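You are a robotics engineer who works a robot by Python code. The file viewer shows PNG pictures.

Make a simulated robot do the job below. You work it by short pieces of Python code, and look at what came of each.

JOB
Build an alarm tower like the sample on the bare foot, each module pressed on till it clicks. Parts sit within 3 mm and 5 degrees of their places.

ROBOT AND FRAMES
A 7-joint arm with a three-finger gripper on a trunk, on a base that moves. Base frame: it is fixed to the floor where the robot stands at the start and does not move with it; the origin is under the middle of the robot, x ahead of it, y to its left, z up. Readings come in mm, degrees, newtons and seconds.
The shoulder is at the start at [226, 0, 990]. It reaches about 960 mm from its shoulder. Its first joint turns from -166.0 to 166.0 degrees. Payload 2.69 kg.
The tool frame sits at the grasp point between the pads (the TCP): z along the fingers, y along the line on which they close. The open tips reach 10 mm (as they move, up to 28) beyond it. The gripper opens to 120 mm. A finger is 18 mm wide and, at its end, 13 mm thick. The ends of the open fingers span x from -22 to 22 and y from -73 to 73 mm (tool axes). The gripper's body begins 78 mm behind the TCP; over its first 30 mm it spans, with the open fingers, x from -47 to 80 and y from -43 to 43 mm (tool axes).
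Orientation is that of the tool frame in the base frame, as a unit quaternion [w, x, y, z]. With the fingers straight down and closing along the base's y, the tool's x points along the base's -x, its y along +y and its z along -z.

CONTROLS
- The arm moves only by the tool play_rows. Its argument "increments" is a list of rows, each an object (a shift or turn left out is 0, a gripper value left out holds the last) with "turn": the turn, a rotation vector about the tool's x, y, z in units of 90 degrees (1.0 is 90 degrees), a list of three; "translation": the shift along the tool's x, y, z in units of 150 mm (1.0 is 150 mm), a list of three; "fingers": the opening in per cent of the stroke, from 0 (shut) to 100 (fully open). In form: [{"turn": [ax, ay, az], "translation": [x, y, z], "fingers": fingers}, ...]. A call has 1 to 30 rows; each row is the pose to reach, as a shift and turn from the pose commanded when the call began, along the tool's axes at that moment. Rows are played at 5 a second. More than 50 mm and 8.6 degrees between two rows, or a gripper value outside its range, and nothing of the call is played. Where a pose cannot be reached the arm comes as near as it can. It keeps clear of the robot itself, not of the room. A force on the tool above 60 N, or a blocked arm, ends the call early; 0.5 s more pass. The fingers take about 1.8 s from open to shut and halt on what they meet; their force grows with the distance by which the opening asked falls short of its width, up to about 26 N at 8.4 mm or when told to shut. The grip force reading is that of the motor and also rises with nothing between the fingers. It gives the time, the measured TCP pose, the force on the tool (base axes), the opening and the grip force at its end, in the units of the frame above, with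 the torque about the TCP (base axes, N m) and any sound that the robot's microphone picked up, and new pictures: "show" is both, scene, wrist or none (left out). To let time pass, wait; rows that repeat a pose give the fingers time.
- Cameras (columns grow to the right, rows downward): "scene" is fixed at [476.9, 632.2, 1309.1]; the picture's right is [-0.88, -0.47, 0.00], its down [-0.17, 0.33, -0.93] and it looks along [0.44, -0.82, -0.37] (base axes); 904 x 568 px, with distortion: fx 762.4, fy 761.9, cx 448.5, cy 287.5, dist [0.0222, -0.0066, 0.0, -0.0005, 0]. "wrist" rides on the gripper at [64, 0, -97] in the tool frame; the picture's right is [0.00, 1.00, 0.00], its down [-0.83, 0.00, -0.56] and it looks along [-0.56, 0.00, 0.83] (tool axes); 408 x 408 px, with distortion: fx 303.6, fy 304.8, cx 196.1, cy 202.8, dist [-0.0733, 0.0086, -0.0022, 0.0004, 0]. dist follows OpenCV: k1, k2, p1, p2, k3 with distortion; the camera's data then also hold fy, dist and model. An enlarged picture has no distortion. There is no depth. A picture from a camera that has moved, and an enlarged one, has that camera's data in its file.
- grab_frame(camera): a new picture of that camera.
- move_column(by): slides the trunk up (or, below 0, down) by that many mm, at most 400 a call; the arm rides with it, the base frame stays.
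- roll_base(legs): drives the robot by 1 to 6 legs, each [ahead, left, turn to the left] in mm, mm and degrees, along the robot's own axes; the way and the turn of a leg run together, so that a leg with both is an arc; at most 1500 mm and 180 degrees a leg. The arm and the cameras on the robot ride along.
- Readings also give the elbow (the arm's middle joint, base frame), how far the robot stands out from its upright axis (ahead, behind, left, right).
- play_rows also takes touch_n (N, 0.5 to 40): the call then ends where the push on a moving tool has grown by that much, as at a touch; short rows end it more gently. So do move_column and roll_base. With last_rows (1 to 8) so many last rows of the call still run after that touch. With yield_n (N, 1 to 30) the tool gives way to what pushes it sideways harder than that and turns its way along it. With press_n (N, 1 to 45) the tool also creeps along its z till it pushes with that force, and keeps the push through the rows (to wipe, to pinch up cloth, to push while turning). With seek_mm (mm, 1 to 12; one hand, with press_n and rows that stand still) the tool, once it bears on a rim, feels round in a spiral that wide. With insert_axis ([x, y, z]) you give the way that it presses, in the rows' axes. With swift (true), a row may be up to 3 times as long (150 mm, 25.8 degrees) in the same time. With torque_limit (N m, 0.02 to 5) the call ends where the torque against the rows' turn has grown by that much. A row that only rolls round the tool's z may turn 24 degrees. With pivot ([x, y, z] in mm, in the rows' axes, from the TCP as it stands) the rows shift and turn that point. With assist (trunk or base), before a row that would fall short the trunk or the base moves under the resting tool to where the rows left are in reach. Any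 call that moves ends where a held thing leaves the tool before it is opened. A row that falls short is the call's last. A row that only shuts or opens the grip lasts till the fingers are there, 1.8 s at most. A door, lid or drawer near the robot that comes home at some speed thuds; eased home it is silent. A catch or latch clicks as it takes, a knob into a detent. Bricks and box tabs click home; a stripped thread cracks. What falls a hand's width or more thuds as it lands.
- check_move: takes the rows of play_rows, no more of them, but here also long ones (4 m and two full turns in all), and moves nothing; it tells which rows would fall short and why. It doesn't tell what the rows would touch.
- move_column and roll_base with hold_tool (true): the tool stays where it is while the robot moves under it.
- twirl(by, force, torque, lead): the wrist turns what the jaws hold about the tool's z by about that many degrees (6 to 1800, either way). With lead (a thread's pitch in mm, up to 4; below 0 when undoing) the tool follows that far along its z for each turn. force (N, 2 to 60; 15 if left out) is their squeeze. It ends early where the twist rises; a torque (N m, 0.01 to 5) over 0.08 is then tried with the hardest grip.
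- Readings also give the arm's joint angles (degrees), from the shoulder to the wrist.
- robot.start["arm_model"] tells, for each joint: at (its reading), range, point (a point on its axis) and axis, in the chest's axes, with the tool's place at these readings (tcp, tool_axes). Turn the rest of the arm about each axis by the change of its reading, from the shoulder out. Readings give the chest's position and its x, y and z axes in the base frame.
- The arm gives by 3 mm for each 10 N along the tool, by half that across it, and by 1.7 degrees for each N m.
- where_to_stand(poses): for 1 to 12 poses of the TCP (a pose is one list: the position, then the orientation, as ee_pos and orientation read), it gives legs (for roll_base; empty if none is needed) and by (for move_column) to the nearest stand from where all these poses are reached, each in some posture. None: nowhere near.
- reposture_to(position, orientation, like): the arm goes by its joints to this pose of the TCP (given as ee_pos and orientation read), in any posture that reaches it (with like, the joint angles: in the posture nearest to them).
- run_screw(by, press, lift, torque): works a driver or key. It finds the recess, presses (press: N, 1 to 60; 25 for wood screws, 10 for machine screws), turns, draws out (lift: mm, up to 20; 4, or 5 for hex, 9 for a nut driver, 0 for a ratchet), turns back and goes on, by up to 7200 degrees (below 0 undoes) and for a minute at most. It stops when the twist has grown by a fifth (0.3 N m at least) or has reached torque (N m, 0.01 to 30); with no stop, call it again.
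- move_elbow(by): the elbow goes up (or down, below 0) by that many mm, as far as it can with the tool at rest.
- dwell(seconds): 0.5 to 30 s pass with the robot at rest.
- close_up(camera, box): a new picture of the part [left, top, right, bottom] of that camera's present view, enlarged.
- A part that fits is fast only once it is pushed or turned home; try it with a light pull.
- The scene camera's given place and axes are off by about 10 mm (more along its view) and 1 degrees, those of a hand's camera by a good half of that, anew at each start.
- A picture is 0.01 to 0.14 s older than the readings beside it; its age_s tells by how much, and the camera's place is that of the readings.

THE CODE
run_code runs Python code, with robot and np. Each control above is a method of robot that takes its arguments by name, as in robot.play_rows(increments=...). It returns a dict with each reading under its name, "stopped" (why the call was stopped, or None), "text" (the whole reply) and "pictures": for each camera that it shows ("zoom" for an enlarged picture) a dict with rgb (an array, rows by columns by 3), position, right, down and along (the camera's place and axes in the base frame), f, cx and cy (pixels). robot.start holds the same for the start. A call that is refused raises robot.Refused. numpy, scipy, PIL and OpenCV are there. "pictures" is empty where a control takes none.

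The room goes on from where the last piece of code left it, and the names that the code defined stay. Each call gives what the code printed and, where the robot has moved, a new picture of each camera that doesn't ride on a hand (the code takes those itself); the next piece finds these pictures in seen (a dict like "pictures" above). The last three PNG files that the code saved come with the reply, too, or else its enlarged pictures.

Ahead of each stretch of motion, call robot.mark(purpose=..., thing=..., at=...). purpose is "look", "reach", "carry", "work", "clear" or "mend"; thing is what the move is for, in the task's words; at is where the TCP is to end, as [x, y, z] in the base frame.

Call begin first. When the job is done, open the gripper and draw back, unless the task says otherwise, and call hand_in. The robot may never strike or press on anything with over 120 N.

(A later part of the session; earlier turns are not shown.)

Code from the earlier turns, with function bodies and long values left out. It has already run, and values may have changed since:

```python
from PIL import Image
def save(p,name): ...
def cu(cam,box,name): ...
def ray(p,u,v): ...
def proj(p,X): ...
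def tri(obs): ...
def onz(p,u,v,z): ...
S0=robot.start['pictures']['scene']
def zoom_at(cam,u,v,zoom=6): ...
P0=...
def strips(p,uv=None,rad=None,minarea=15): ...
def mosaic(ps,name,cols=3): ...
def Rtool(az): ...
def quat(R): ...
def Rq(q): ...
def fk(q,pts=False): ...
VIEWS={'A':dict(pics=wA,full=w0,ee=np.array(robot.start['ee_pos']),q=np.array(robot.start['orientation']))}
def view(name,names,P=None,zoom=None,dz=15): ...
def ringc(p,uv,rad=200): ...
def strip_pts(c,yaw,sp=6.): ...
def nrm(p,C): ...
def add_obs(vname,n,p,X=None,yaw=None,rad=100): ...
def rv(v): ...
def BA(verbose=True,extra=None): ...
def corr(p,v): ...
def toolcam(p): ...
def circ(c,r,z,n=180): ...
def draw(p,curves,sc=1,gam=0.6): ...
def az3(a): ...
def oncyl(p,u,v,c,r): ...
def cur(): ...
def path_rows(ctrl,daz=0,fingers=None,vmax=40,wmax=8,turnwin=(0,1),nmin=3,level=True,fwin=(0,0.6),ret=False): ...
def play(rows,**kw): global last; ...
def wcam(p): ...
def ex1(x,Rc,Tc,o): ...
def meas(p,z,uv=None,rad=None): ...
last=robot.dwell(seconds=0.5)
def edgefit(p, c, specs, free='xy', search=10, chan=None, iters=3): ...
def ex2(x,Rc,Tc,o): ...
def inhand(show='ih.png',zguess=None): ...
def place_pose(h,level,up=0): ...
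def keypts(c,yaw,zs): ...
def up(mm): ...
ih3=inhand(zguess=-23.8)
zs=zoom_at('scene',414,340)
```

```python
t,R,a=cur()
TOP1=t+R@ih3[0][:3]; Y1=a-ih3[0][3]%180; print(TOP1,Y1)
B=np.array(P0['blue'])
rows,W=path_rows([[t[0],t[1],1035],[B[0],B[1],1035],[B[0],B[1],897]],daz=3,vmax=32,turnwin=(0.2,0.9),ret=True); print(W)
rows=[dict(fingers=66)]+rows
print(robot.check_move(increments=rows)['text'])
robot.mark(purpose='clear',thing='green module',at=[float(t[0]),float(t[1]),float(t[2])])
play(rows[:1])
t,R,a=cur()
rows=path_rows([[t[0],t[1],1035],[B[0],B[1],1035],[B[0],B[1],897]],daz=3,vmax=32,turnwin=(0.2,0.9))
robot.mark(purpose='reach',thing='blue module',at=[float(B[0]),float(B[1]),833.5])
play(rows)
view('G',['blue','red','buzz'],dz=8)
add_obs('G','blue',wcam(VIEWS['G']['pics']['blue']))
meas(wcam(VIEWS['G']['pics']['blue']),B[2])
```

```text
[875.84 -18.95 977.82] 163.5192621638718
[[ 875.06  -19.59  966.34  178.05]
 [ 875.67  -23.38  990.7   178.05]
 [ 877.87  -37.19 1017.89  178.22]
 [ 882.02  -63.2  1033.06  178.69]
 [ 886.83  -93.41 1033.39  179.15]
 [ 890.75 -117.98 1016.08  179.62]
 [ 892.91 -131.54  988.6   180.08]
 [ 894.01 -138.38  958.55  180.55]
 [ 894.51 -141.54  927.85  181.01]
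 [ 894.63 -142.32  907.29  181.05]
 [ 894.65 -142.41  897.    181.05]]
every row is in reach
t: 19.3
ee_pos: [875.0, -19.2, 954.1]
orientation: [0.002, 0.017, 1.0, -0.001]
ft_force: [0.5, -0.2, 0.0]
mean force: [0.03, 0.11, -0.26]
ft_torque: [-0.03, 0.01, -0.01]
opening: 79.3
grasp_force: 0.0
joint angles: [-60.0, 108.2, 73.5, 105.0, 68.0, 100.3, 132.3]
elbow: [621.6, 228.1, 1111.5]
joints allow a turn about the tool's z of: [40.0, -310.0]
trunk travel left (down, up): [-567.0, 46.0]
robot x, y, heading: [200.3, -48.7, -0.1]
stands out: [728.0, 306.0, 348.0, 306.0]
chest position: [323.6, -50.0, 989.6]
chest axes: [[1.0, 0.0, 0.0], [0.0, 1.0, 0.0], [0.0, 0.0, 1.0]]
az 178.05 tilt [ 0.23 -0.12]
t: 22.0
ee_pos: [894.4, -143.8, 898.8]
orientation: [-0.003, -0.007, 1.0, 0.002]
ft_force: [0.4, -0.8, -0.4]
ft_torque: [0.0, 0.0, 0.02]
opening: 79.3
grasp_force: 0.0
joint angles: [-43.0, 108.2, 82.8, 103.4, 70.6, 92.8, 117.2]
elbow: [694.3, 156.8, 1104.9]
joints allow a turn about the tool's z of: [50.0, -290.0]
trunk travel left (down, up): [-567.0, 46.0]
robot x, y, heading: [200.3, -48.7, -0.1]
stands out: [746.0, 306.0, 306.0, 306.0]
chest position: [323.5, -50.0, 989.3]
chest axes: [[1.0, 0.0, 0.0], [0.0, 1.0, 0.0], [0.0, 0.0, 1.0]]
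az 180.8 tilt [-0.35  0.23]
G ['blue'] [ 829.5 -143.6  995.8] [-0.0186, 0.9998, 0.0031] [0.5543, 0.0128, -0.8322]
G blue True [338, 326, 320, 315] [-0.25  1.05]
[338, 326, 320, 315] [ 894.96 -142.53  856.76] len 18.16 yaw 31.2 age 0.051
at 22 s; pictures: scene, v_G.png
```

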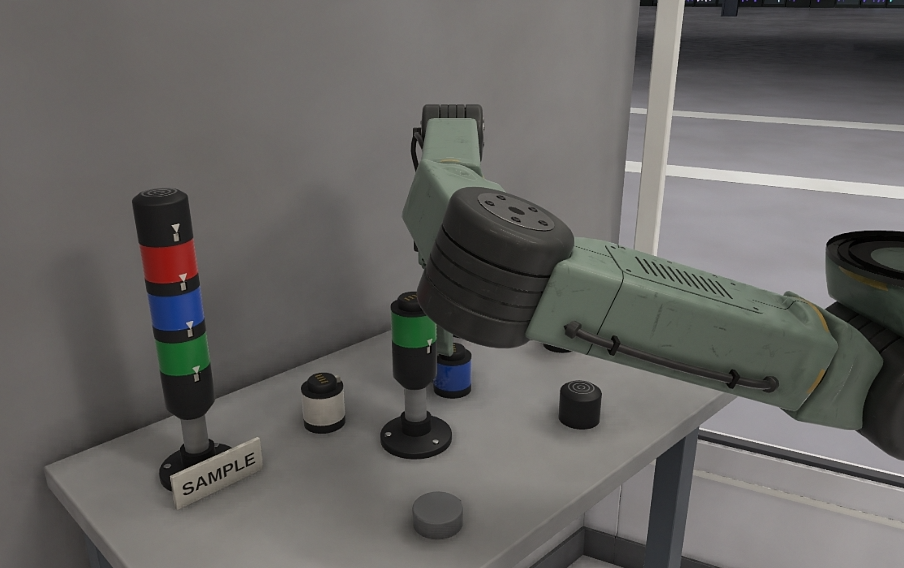

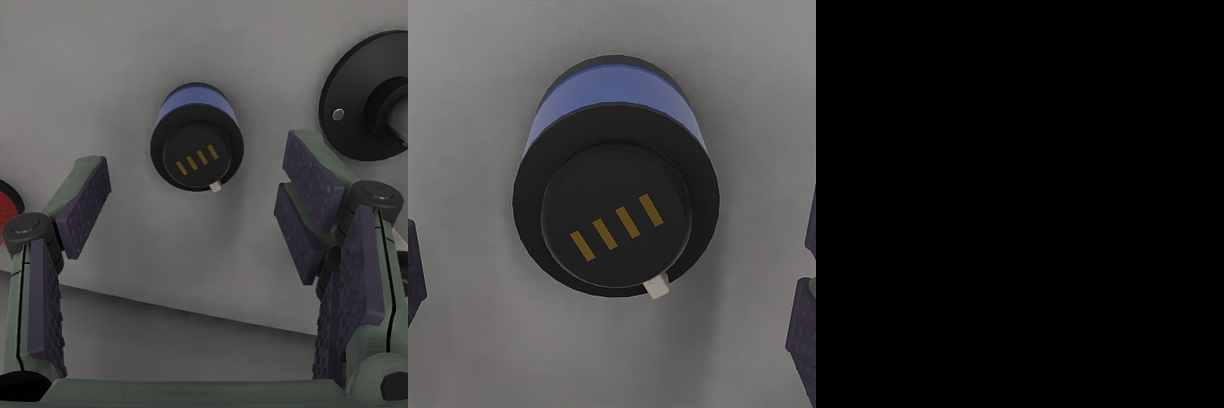

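```python
tgt=[894.9,-142.4,833.6]
rows=path_rows([[tgt[0],tgt[1],870],tgt],vmax=22)
play(rows)
ih0=inhand(zguess=cur()[0][2]-B[2])
if ih0 is not None and np.abs(ih0[0][:2]).max()<2.5:
    play([dict(fingers=0)])
    ih1=inhand(zguess=cur()[0][2]-B[2])
```

```text
t: 23.4
ee_pos: [894.6, -142.4, 834.7]
orientation: [0.001, -0.007, 1.0, -0.002]
ft_force: [-0.6, -0.2, 0.4]
ft_torque: [0.07, 0.01, -0.02]
opening: 79.3
grasp_force: 0.1
joint angles: [-43.5, 104.2, 88.7, 106.7, 75.9, 86.9, 116.1]
elbow: [700.2, 165.0, 1077.2]
joints allow a turn about the tool's z of: [50.0, -290.0]
trunk travel left (down, up): [-567.0, 46.0]
robot x, y, heading: [200.3, -48.7, -0.1]
stands out: [746.0, 306.0, 306.0, 306.0]
chest position: [323.5, -50.1, 989.4]
chest axes: [[1.0, 0.0, 0.0001], [0.0, 1.0, 0.0001], [-0.0001, -0.0001, 1.0]]
az 180.8 tilt [ 0.12 -0.23]
in hand (tool frame) top [  0.    -0.55 -23.31] yaw 149.96482214573444 res 0.07051673754861554 [822, 784, 750, 721]
 at z -22.06061901013652 [ -1.12  -0.55 -22.06]
t: 24.8
ee_pos: [894.6, -142.5, 834.8]
orientation: [0.001, -0.007, 1.0, -0.002]
ft_force: [1.7, 0.2, -0.2]
mean force: [0.08, 0.13, 0.09]
ft_torque: [-0.05, -0.01, 0.02]
opening: 49.2
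grasp_force: 25.2
joint angles: [-43.5, 104.2, 88.7, 106.7, 75.9, 86.9, 116.1]
elbow: [700.2, 165.0, 1077.2]
joints allow a turn about the tool's z of: [50.0, -290.0]
trunk travel left (down, up): [-567.0, 46.0]
robot x, y, heading: [200.3, -48.7, -0.1]
stands out: [746.0, 306.0, 306.0, 306.0]
chest position: [323.6, -50.0, 989.3]
chest axes: [[1.0, 0.0, 0.0], [0.0, 1.0, 0.0], [0.0, 0.0, 1.0]]
az 180.8 tilt [ 0.12 -0.23]
in hand (tool frame) top [  0.02  -0.19 -23.32] yaw 149.94156443433744 res 0.04233940577842077 [846, 802, 769, 738]
 at z -21.96061901013661 [ -1.19  -0.18 -21.96]
at 25 s; pictures: scene, ih.png
```

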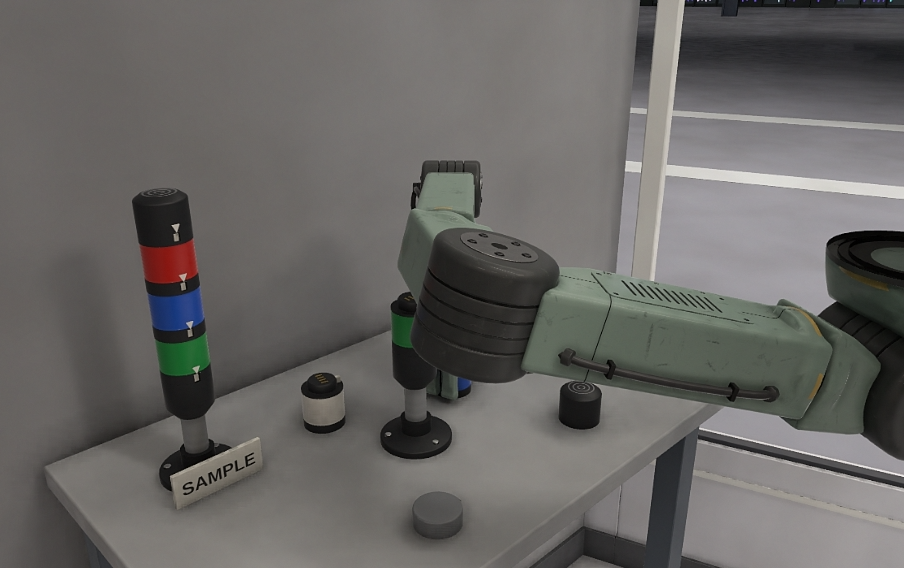

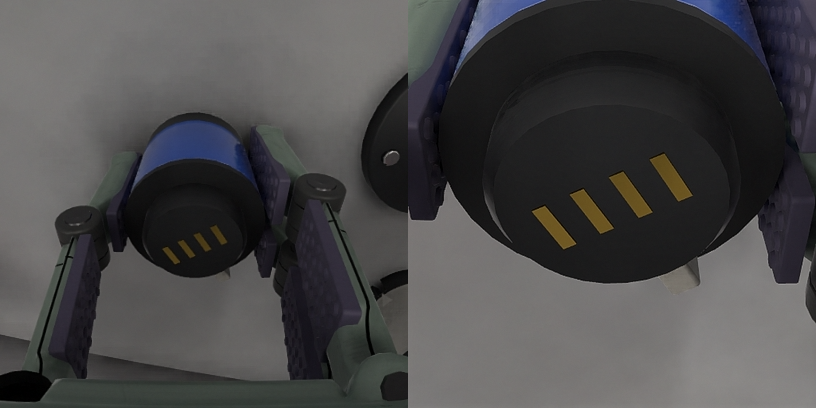

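```python
def held_fit(full,c0):
    # edge fit of the held module in the tool frame (z down), from a mid zoom
    uv=proj(toolcam(full),[5,0,-5])[0]; p=toolcam(zoom_at('wrist',*uv,2.2))
    e=edgefit(p,c0,[(25,13.3,-55,55),(25,49.4,-50,50),(25,60.4,-45,45),(16,0.3,150,210)],free='xyz',search=8)
    e2=edgefit(p,e[0],[(25,49.4,-50,50),(25,60.4,-45,45)],search=4)
    print('held by edges',e,'bottom',e2); return e[0],e2[0],p
hf=held_fit(ih1[1],[-.5,-.2,-22.6])
h=np.r_[hf[0],149.85]
F=np.array([876.1,-19.5,927.6]); FY=163.4
tp,taz=place_pose(h,2,30)
robot.mark(purpose='carry',thing='blue module',at=[float(v) for v in place_pose(h,2)[0]])
p0,_,a0=cur()
rows,W=path_rows([[p0[0],p0[1],1062],[tp[0],tp[1],1062],tp],daz=taz-a0,vmax=36,wmax=8.3,turnwin=(0.04,0.96),ret=True); print(W)
c=robot.check_move(increments=rows)['text']; print(c)
```

```text
held by edges (array([  0.03,   0.04, -23.14]), 0.26, 119) bottom (array([  0.07,   0.12, -23.14]), 0.13, 63)
[[ 894.59 -142.44  848.51  181.11]
 [ 894.56 -142.25  863.06  187.54]
 [ 894.49 -141.78  881.24  195.59]
 [ 894.38 -141.04  899.41  203.63]
 [ 894.22 -139.97  917.57  211.67]
 [ 894.   -138.52  935.7   219.72]
 [ 893.71 -136.59  953.78  227.76]
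 [ 893.34 -134.08  971.79  235.8 ]
 [ 892.84 -130.82  989.67  243.85]
 [ 892.2  -126.53 1007.33  251.89]
 [ 891.34 -120.79 1024.55  259.93]
 [ 890.14 -112.81 1040.83  267.98]
 [ 888.39 -101.18 1054.59  276.02]
 [ 885.95  -84.91 1061.76  284.06]
 [ 883.25  -66.94 1061.59  292.11]
 [ 880.56  -49.1  1059.42  300.15]
 [ 878.01  -32.08 1053.76  308.19]
 [ 876.58  -22.57 1045.47  313.25]
 [ 876.11  -19.45 1034.46  313.25]]
every row is in reach
at 25 s; pictures: scene, 134_zoom.png
```

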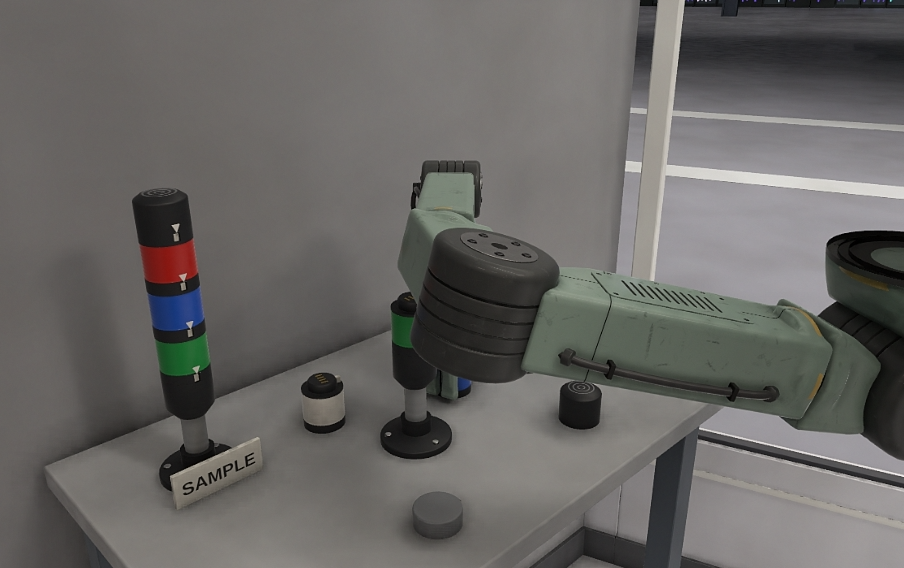

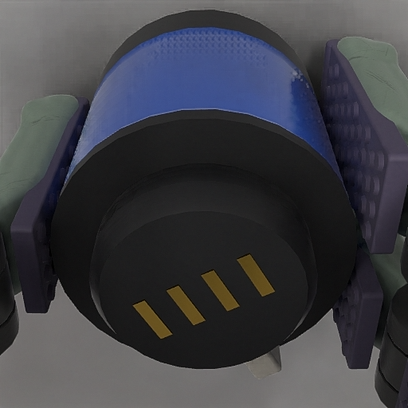

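```python
play(rows)
def align(level,hyaw,scene_specs=None):
    ih=inhand(); hf=held_fit(ih[1],ih[0][:3])
    t,R,a=cur(); T=F+[0,0,50*(level-1)]
    uv=proj(toolcam(ih[1]),[22,0,55])[0]; pw=wcam(zoom_at('wrist',*uv,3.2))
    ef=edgefit(pw,T,[(25,-10.3,a-72,a+72)],search=10); print('tower top by wrist',ef,ef[0]-T)
    top=t+R@hf[1]; yy=ih[0][3]; yy+=180*round((hyaw-yy)/180); print('held',top,'yaw',a-yy)
    print('correction',ef[0][:2]-top[:2],'dyaw',FY-(a-yy))
    uv=proj(corr(S0,'S'),T+[0,0,8])[0]; ps=corr(zoom_at('scene',*uv),'S')
    try:
        meas(ps,T[2],proj(ps,T)[0],100)
        print('scene: tower',edgefit(ps,T,[(25,-13.3,45,195),(25,-49.4,45,145)],free='xyz',search=8),'held',edgefit(ps,top,scene_specs or [(25,-49.4,80,150),(25,-60.4,60,150)],free='xyz',search=8))
    except Exception as e: print('scene',e)
    Image.fromarray(draw(pw,[circ(ef[0],25,T[2]-10.3)],2)).save('o2.png')
    Image.fromarray(draw(ps,[circ(T,25,T[2]-10.3,90),circ(T,25,top[2]-60.4,90),T+25*az3(FY)+np.outer(np.arange(0,45,2),[0,0,1])],1)).save('o1.png')
    return ef[0],top,a-yy
al=align(2,149.9)
```

```text
t: 29.0
ee_pos: [874.8, -18.8, 1033.3]
orientation: [-0.001, 0.919, -0.395, -0.003]
ft_force: [0.2, -0.6, -0.8]
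ft_torque: [-0.01, 0.05, 0.01]
opening: 49.2
grasp_force: 25.4
joint angles: [-59.0, 116.2, 69.9, 96.3, 60.7, 105.2, 0.5]
elbow: [616.1, 204.7, 1159.8]
joints allow a turn about the tool's z of: [170.0, -170.0]
trunk travel left (down, up): [-567.0, 46.0]
robot x, y, heading: [200.3, -48.7, -0.1]
stands out: [747.0, 306.0, 329.0, 306.0]
chest position: [323.7, -49.9, 989.1]
chest axes: [[1.0, 0.0, -0.0001], [0.0, 1.0, -0.0001], [0.0001, 0.0001, 1.0]]
az 313.48 tilt [-0.27  0.24]
in hand (tool frame) top [ -0.01  -0.17 -23.27] yaw 150.11154908703995 res 0.08597693929746697 [838, 815, 764, 746]
held by edges (array([  0.07,   0.04, -23.15]), 0.35, 119) bottom (array([  0.12,   0.13, -23.15]), 0.13, 63)
tower top by wrist (array([875.04, -20.19, 977.6 ]), 0.46, 48) [-1.06 -0.69  0.  ]
held [ 874.89  -19.08 1056.45] yaw 163.37083628081902
correction [ 0.14 -1.11] dyaw 0.02916371918098548
[219, 225, 221, 223] [876.11 -19.26 977.6 ] len 18.06 yaw 163.47 age 0.11
scene: tower (array([876.18, -19.4 , 977.52]), 0.12, 50) held (array([ 877.14,  -20.07, 1056.19]), 0.13, 53)
at 29 s; pictures: scene, ih.png, o2.png, o1.png
```

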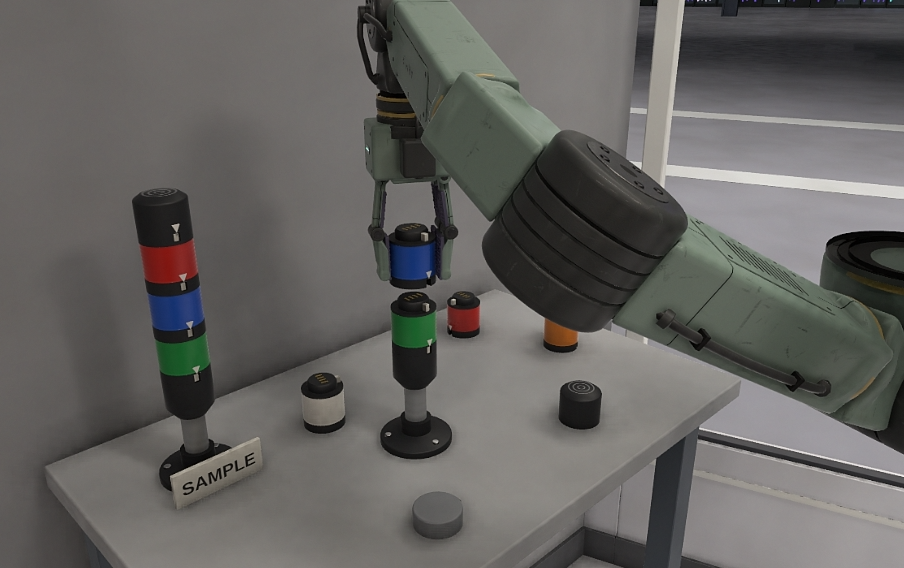

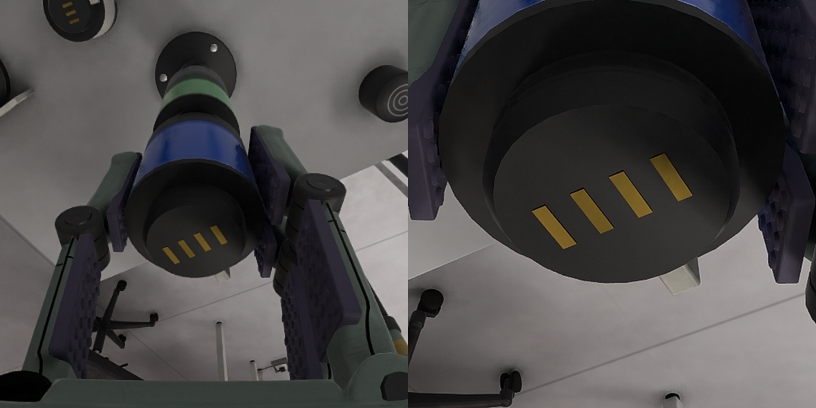

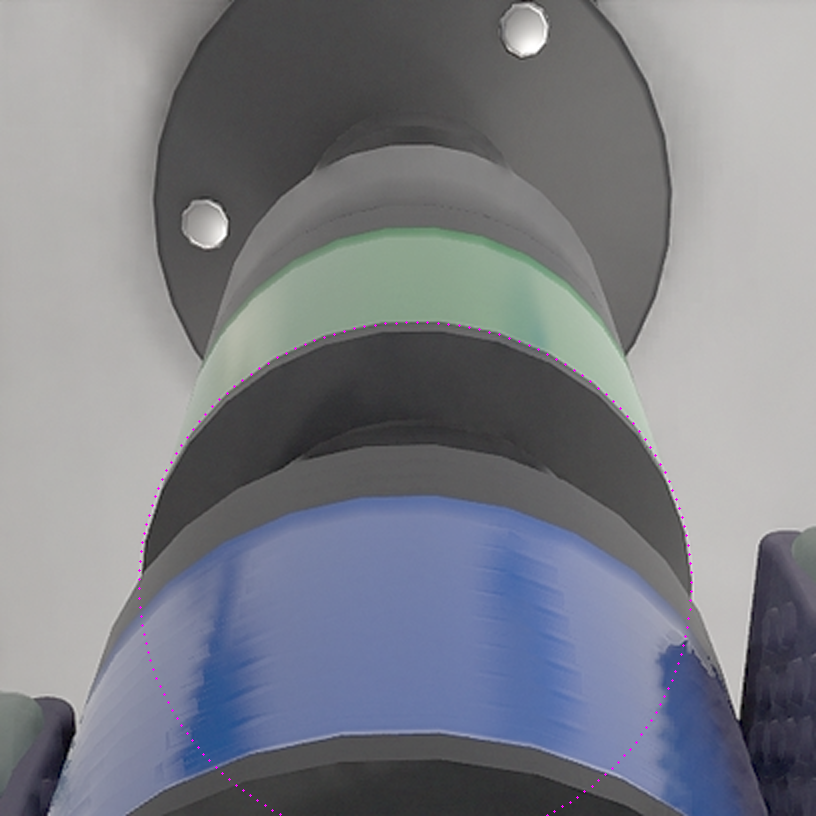

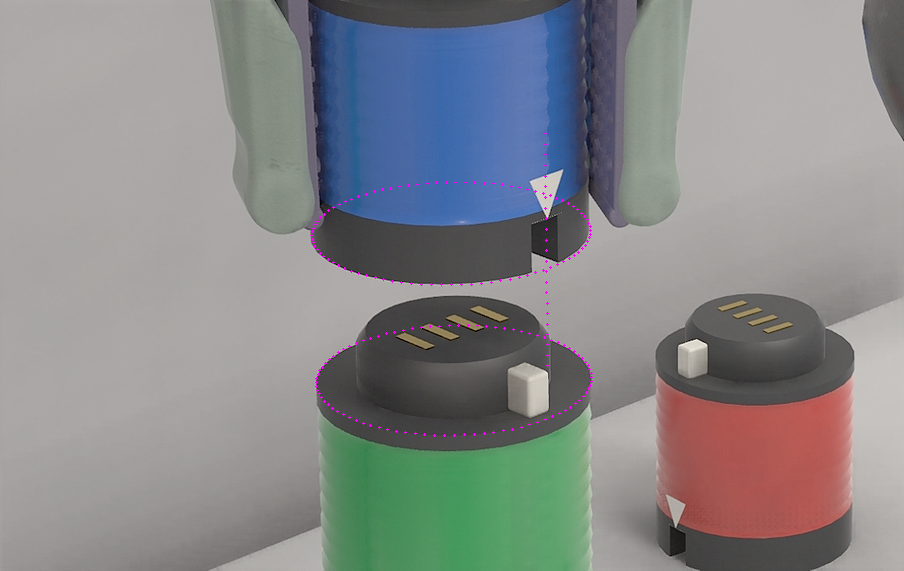

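```python
t,R,a=cur(); T=F+[0,0,50]
uv=proj(toolcam(ih1[1]),[22,0,55])[0]; pw=wcam(zoom_at('wrist',*uv,3.2))
ef=edgefit(pw,T,[(25,-13.3,a-60,a+60),(25,-49.4,a-50,a+50)],search=6); print(ef,ef[0][:2]-al[1][:2])
ef2=edgefit(pw,T,[(25,-13.3,a-60,a+60)],search=6); print(ef2,ef2[0][:2]-al[1][:2])
bz1=wcam(zoom_at('wrist',376,94,5))
Image.fromarray(draw(bz1,[],2,0.5)).save('o1.png')
```

```text
(array([874.52, -19.74, 977.6 ]), 0.3, 73) [-0.37 -0.66]
(array([874.53, -19.73, 977.6 ]), 0.19, 40) [-0.37 -0.66]
at 29 s; pictures: o1.png
```

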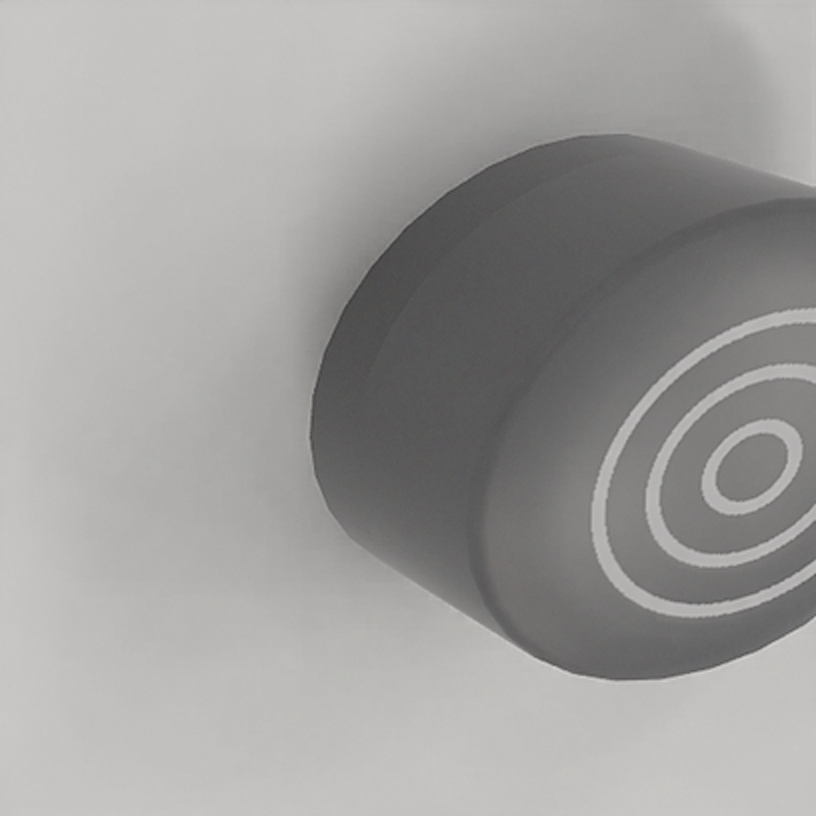

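```python
def lower(level,top,dxy,dyaw,thing):
    t,R,a=cur()
    zfin=t[2]-(top[2]-(F[2]+50*level))
    tgt=[t[0]+dxy[0],t[1]+dxy[1],zfin-1.5]
    robot.mark(purpose='work',thing=thing,at=[float(tgt[0]),float(tgt[1]),float(zfin)])
    rows=path_rows([[tgt[0],tgt[1],t[2]-8],tgt],daz=dyaw,vmax=4,level=False,turnwin=(0,.5)); print('zfin',zfin)
    play(rows,touch_n=7)
    return zfin
zfin=lower(2,al[1],[-0.4,-0.5],0,'blue module')
if cur()[0][2]-zfin<4:
    play([{}]*5,press_n=20)
ih3=inhand()
uv=proj(corr(S0,'S'),T+[0,0,5])[0]; zs=zoom_at('scene',*uv); save(zs,'o1.png')
```

```text
zfin 1004.4487093196101
t: 31.4
ee_pos: [875.8, -19.2, 1011.3]
orientation: [-0.001, 0.919, -0.395, -0.002]
ft_force: [0.3, -0.2, -1.9]
ft_torque: [-0.03, -0.02, 0.02]
opening: 49.2
grasp_force: 25.3
joint angles: [-59.6, 114.5, 71.3, 99.1, 62.1, 103.1, -0.4]
elbow: [616.4, 212.9, 1149.4]
joints allow a turn about the tool's z of: [170.0, -170.0]
trunk travel left (down, up): [-567.0, 47.0]
robot x, y, heading: [200.3, -48.7, -0.1]
stands out: [747.0, 306.0, 335.0, 306.0]
chest position: [323.8, -49.2, 988.2]
chest axes: [[1.0, 0.0, -0.0001], [0.0, 1.0, 0.0], [0.0001, 0.0, 1.0]]
stopped in row 9: the force on the tool changed by as much as was asked; the commanded pose now lies on the row's line, as far along as the tool got
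az 313.48 tilt [-0.17  0.2 ]
in hand (tool frame) top [ -0.01  -0.18 -23.29] yaw 150.14864048798978 res 0.1105142543803197 [838, 820, 767, 746]
at 31 s; pictures: scene, ih.png, o1.png
```

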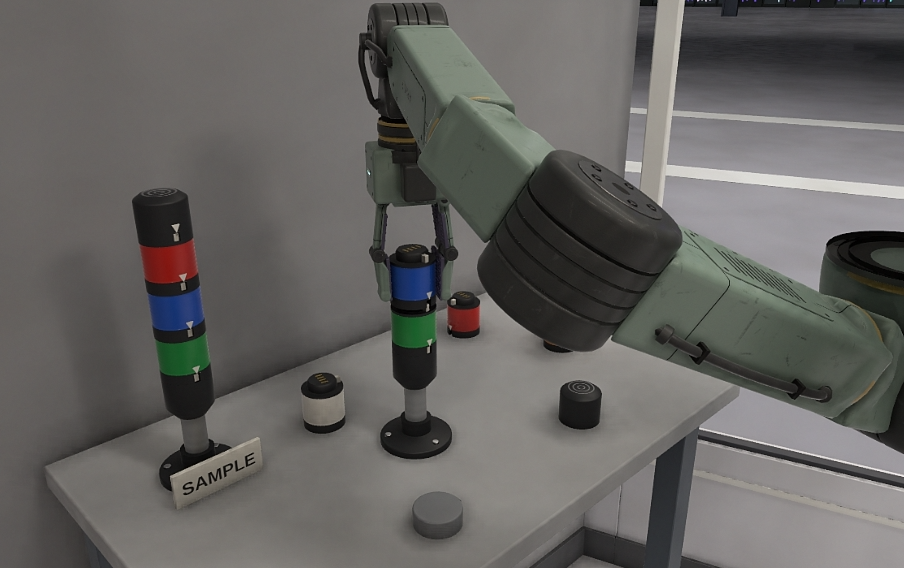

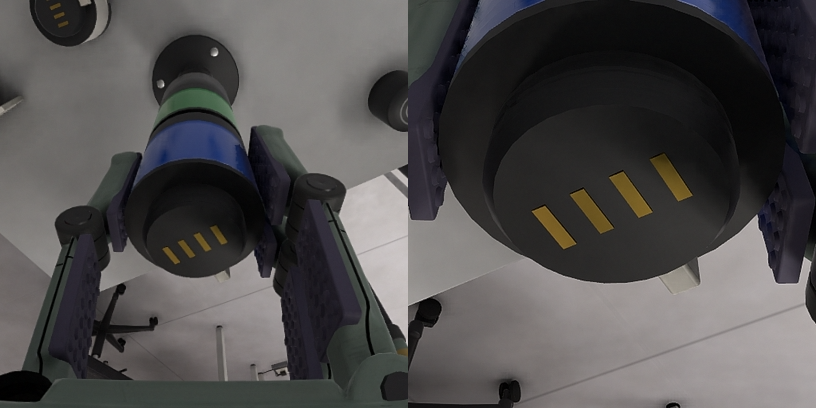

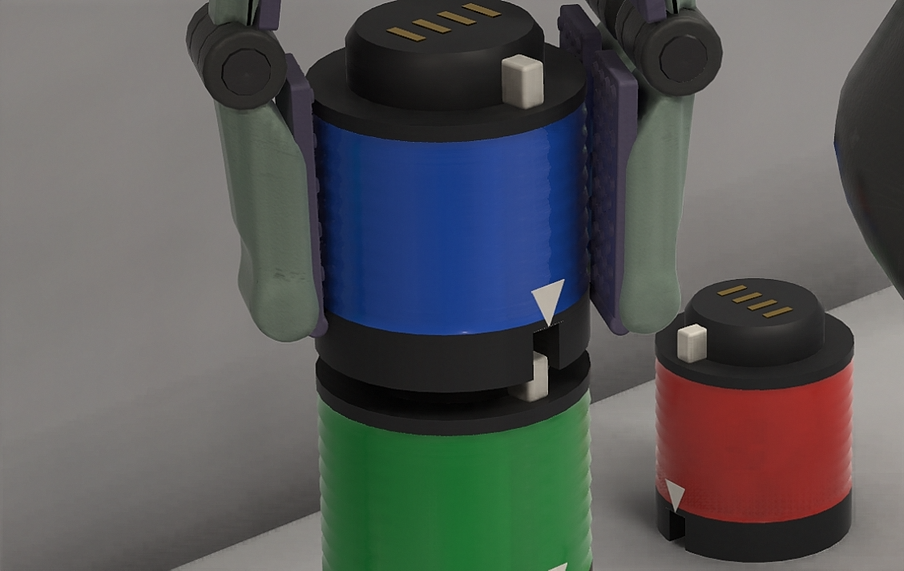

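```python
ps=corr(zs,'S'); t,R,a=cur()
top=np.array([876.1,-19.5,t[2]+23.15])
print(edgefit(ps,top,[(25,-49.4,70,150),(25,-60.4,60,150),(25,-13.3,70,170)],free='xz',search=8))
print(edgefit(ps,T,[(25,-13.3,45,195)],free='xz',search=8))
meas(ps,top[2],proj(ps,top)[0],100)
im=draw(ps,[],4,0.5); Image.fromarray(im[1000:1900,1500:2600]).save('o1.png')
```

```text
(array([ 876.71,  -19.5 , 1032.93]), 0.26, 89)
(array([876.25, -19.5 , 977.47]), 0.12, 50)
[201, 194, 183, 177] [ 874.28  -15.81 1034.45] len 17.95 yaw 163.95 age 0.083
at 31 s; pictures: o1.png
```

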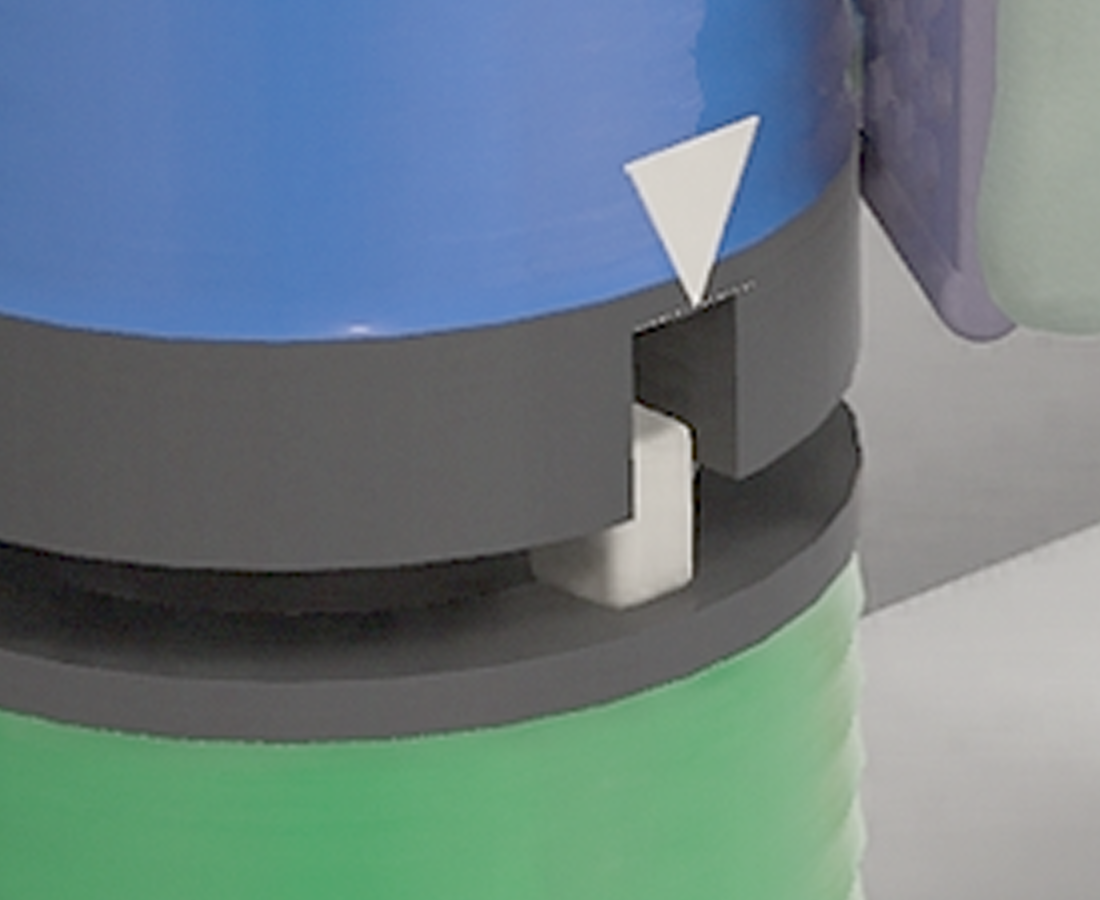

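```python
play([{}]*7,press_n=20)
ih3=inhand()
zs=zoom_at('scene',*uv); save(zs,'o1.png')
```

```text
t: 33.0
ee_pos: [874.8, -17.9, 1003.7]
orientation: [-0.002, 0.918, -0.395, 0.003]
ft_force: [1.8, 1.5, 21.3]
mean force: [1.05, 1.06, 12.76]
ft_torque: [-0.07, 0.04, -0.08]
opening: 49.2
grasp_force: 26.1
joint angles: [-59.8, 114.0, 71.6, 100.1, 62.9, 102.2, -0.5]
elbow: [615.6, 213.3, 1146.2]
joints allow a turn about the tool's z of: [170.0, -170.0]
trunk travel left (down, up): [-567.0, 47.0]
robot x, y, heading: [200.3, -48.7, -0.1]
stands out: [746.0, 306.0, 337.0, 306.0]
chest position: [322.5, -49.8, 989.9]
chest axes: [[1.0, 0.0, 0.0013], [0.0, 1.0, -0.0001], [-0.0013, 0.0001, 1.0]]
heard: snap
az 313.44 tilt [0.41 0.07]
in hand (tool frame) top [  0.15  -0.23 -24.05] yaw 150.0078582838338 res 0.12460354131582108 [847, 829, 778, 764]
at 33 s; pictures: scene, ih.png, o1.png
```

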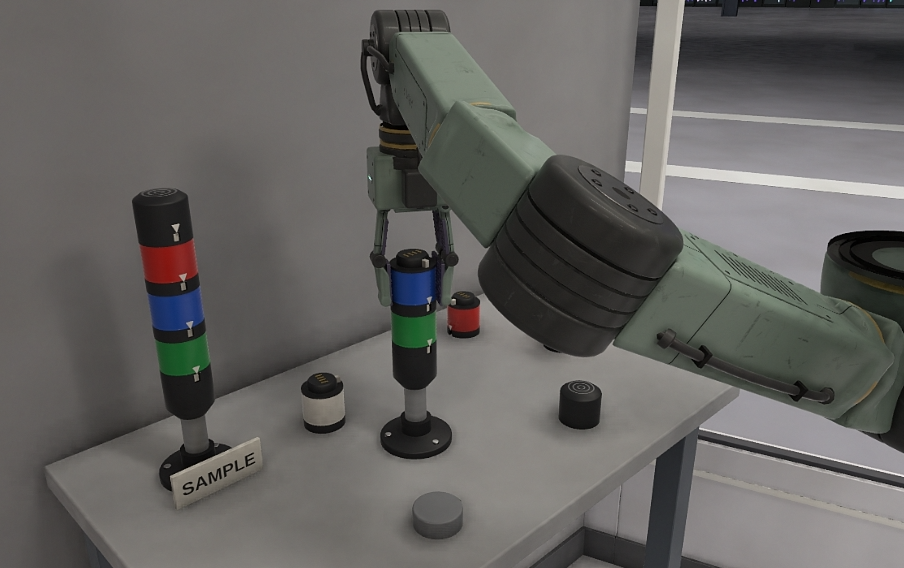

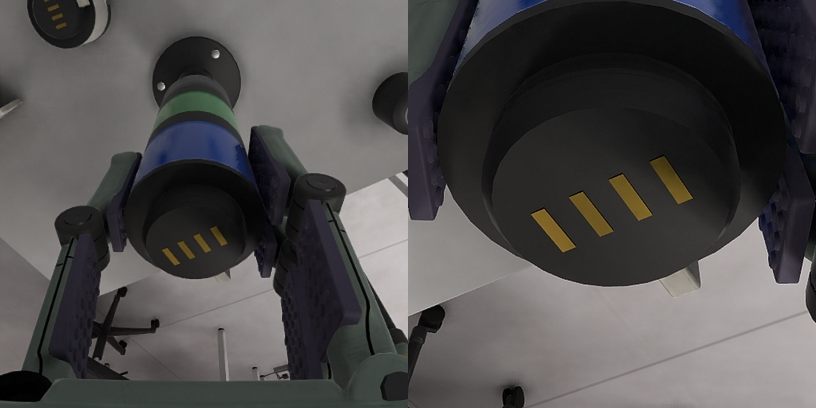

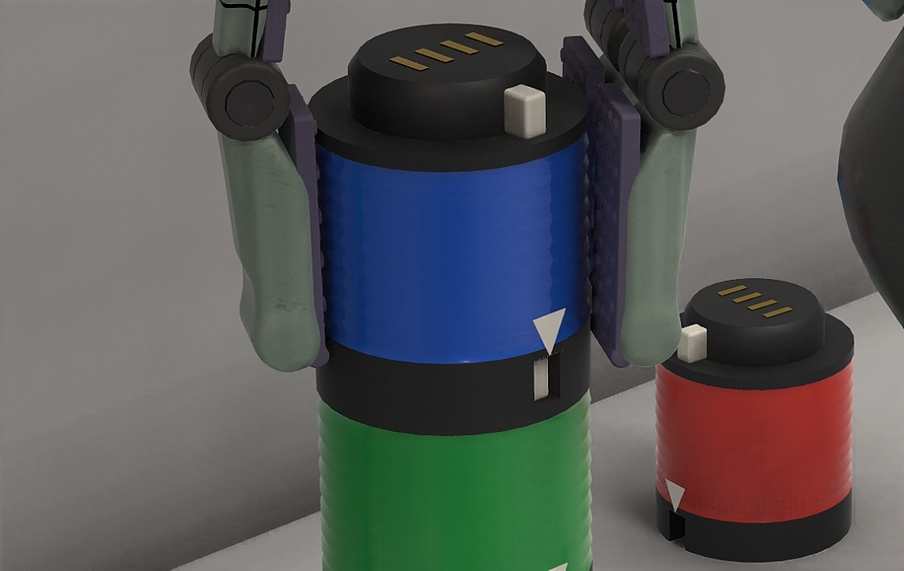

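```python
def pulltest():
    d=(last['ft_force'][2]+5)/2.25
    play([up(d*.45),up(d*.85),up(d),up(d),up(d)])
pulltest()
ih3=inhand()
zs=zoom_at('scene',*uv); save(zs,'o1.png')
meas(corr(zs,'S'),F[2]+100,proj(corr(zs,'S'),F+[0,0,100])[0],100)
meas(corr(zs,'S'),P0['red'][2],proj(corr(zs,'S'),P0['red'])[0],70)
```

```text
t: 34.2
ee_pos: [876.1, -19.4, 1007.6]
orientation: [0.0, 0.919, -0.395, 0.001]
ft_force: [-0.2, 0.9, -0.6]
mean force: [-0.67, 0.97, -0.82]
ft_torque: [0.05, 0.04, -0.03]
opening: 49.2
grasp_force: 25.2
joint angles: [-59.7, 114.2, 71.4, 99.4, 62.3, 102.7, -0.5]
elbow: [617.2, 210.0, 1148.8]
joints allow a turn about the tool's z of: [170.0, -170.0]
trunk travel left (down, up): [-567.0, 47.0]
robot x, y, heading: [200.3, -48.7, -0.1]
stands out: [747.0, 306.0, 336.0, 306.0]
chest position: [323.4, -50.2, 988.2]
chest axes: [[1.0, 0.0, 0.0], [0.0, 1.0, -0.0001], [0.0, 0.0001, 1.0]]
heard: pop
az 313.48 tilt [ 0.11 -0.05]
in hand (tool frame) top [  0.02  -0.22 -24.52] yaw 150.0064783855984 res 0.12660590906949665 [843, 828, 784, 763]
[182, 197, 190, 191] [ 882.89  -29.3  1027.6 ] len 18.39 yaw 164.64 age 0.111
[134, 128, 127, 123] [ 963.94 -305.46  856.77] len 18.02 yaw 66.85 age 0.111
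at 34 s; pictures: scene, ih.png, o1.png
```

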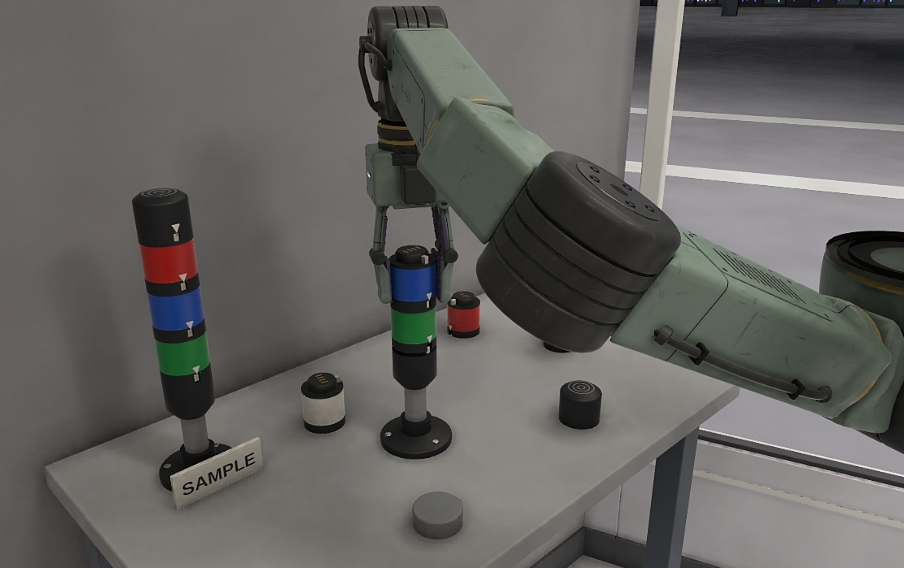

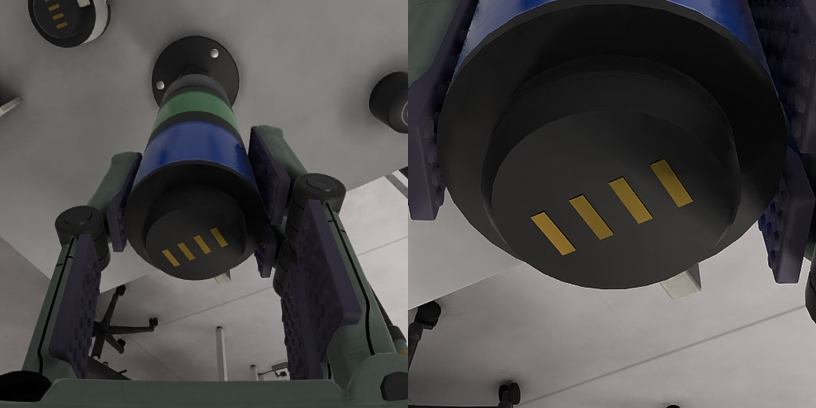

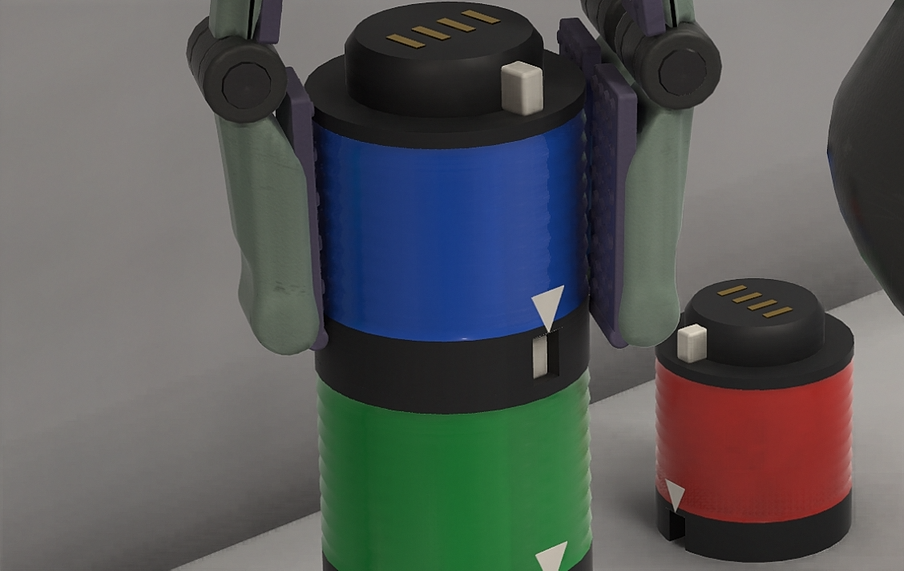

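```python
zs=zoom_at('scene',414,340); save(zs,'o1.png')
ps=corr(zs,'S')
print(edgefit(ps,F+[0,0,54],[(25,-49.4,50,150),(25,-13.3,50,190)],free='xz',search=8))
```

```text
(array([876.48, -19.5 , 981.58]), 0.25, 79)
at 34 s; pictures: o1.png
```

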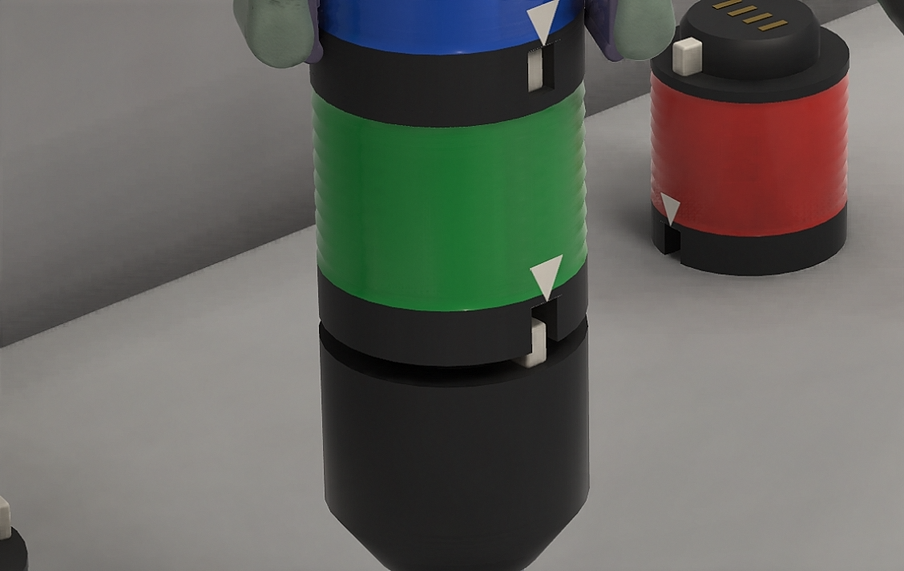

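```python
t,R,a=cur()
robot.mark(purpose='mend',thing='green module',at=[float(t[0]),float(t[1]),float(t[2]-4)])
play([up(3),up(6.5),up(8.5)])
zs=zoom_at('scene',414,340); save(zs,'o1.png'); ps=corr(zs,'S')
print(edgefit(ps,F+[0,0,54+cur()[0][2]-t[2]],[(25,-49.4,50,150),(25,-13.3,50,190)],free='xz',search=8))
ih3=inhand()
```

```text
t: 35.0
ee_pos: [874.3, -19.7, 1016.2]
orientation: [0.001, 0.918, -0.396, 0.001]
ft_force: [0.0, 0.2, -1.2]
ft_torque: [0.0, -0.01, 0.01]
opening: 49.2
grasp_force: 25.5
joint angles: [-59.7, 114.8, 70.7, 98.7, 61.7, 103.4, -0.2]
elbow: [614.3, 212.6, 1148.9]
joints allow a turn about the tool's z of: [170.0, -170.0]
trunk travel left (down, up): [-567.0, 47.0]
robot x, y, heading: [200.3, -48.7, -0.1]
stands out: [746.0, 306.0, 334.0, 306.0]
chest position: [323.4, -50.3, 988.2]
chest axes: [[1.0, -0.0001, 0.0], [0.0001, 1.0, 0.0], [0.0, 0.0, 1.0]]
az 313.33 tilt [ 0.06 -0.15]
(array([875.35, -19.5 , 989.95]), 0.24, 79)
in hand (tool frame) top [  0.03  -0.22 -24.52] yaw 149.99883010588718 res 0.09838062763870425 [835, 827, 780, 761]
at 35 s; pictures: scene, o1.png, ih.png
```

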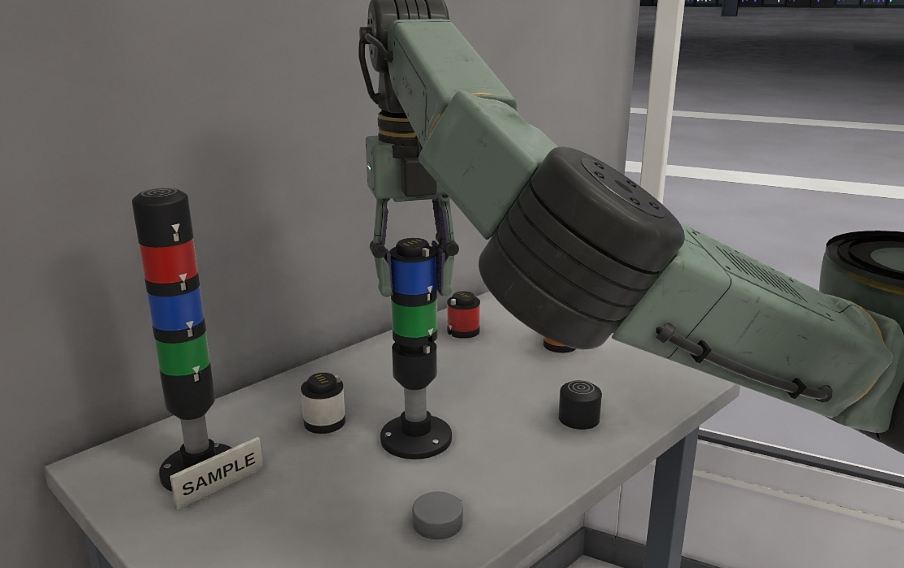

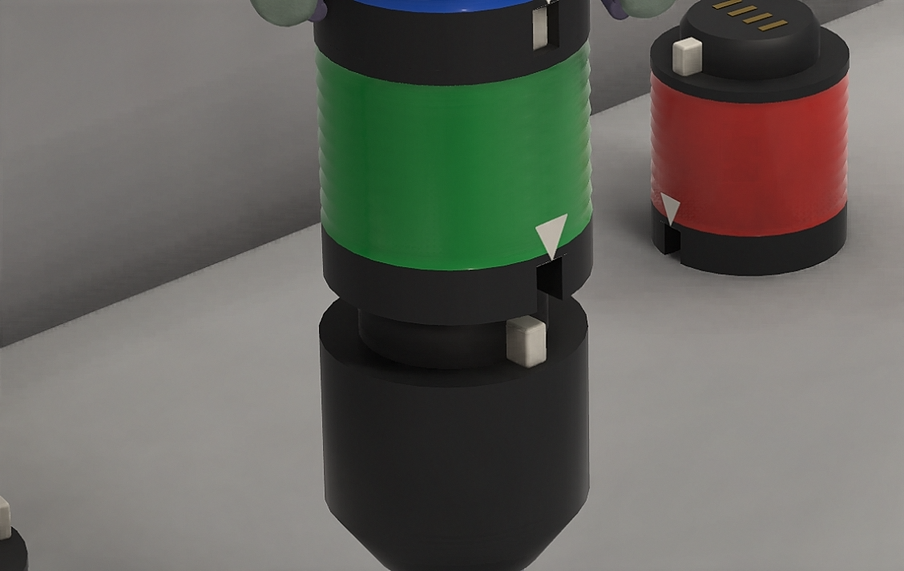

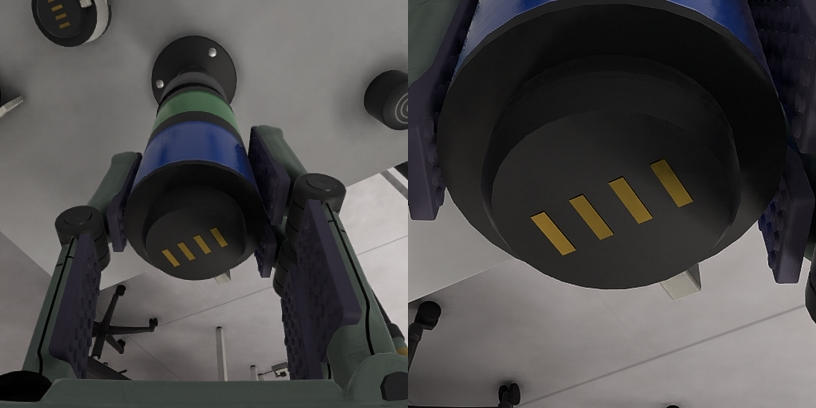

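```python
t,R,a=cur()
play(path_rows([[t[0]+0.3,t[1]+0.2,t[2]-9]],vmax=3,level=False),touch_n=7)
if cur()[0][2]<1010.5:
    play([{}]*7,press_n=25)
zs=zoom_at('scene',414,340); save(zs,'o1.png'); ps=corr(zs,'S')
print(edgefit(ps,F+[0,0,50],[(25,-49.4,50,150),(25,-13.3,50,190)],free='xz',search=8))
ih3=inhand()
```

```text
t: 36.3
ee_pos: [875.6, -19.0, 1007.3]
orientation: [0.001, 0.919, -0.395, 0.001]
ft_force: [-1.2, 0.6, -0.9]
ft_torque: [0.03, 0.0, -0.02]
opening: 49.2
grasp_force: 25.2
joint angles: [-59.8, 114.1, 71.3, 99.6, 62.3, 102.6, -0.4]
elbow: [616.1, 214.2, 1148.3]
joints allow a turn about the tool's z of: [170.0, -170.0]
trunk travel left (down, up): [-567.0, 47.0]
robot x, y, heading: [200.3, -48.7, -0.1]
stands out: [747.0, 306.0, 336.0, 306.0]
chest position: [323.5, -50.2, 988.2]
chest axes: [[1.0, 0.0, -0.0001], [0.0, 1.0, 0.0], [0.0001, 0.0, 1.0]]
az 313.48 tilt [ 0.06 -0.15]
t: 38.0
ee_pos: [874.2, -19.2, 999.8]
orientation: [-0.002, 0.918, -0.396, 0.004]
ft_force: [0.5, 3.5, 19.9]
mean force: [1.37, 1.75, 16.05]
ft_torque: [0.05, -0.04, -0.1]
opening: 48.9
grasp_force: 26.0
joint angles: [-60.1, 113.5, 71.8, 100.7, 63.2, 101.7, -0.7]
elbow: [615.2, 217.2, 1142.7]
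joints allow a turn about the tool's z of: [170.0, -170.0]
trunk travel left (down, up): [-567.0, 47.0]
robot x, y, heading: [200.2, -48.7, -0.1]
stands out: [745.0, 306.0, 339.0, 306.0]
chest position: [322.5, -49.5, 989.7]
chest axes: [[1.0, 0.0001, 0.0015], [-0.0001, 1.0, -0.0002], [-0.0015, 0.0002, 1.0]]
heard: snap
az 313.33 tilt [0.51 0.03]
(array([876.23, -19.5 , 977.42]), 0.24, 79)
in hand (tool frame) top [  0.75  -0.21 -28.55] yaw 149.58729424403532 res 0.09086149943442479 [864, 856, 830, 807]
at 38 s; pictures: scene, o1.png, ih.png
```

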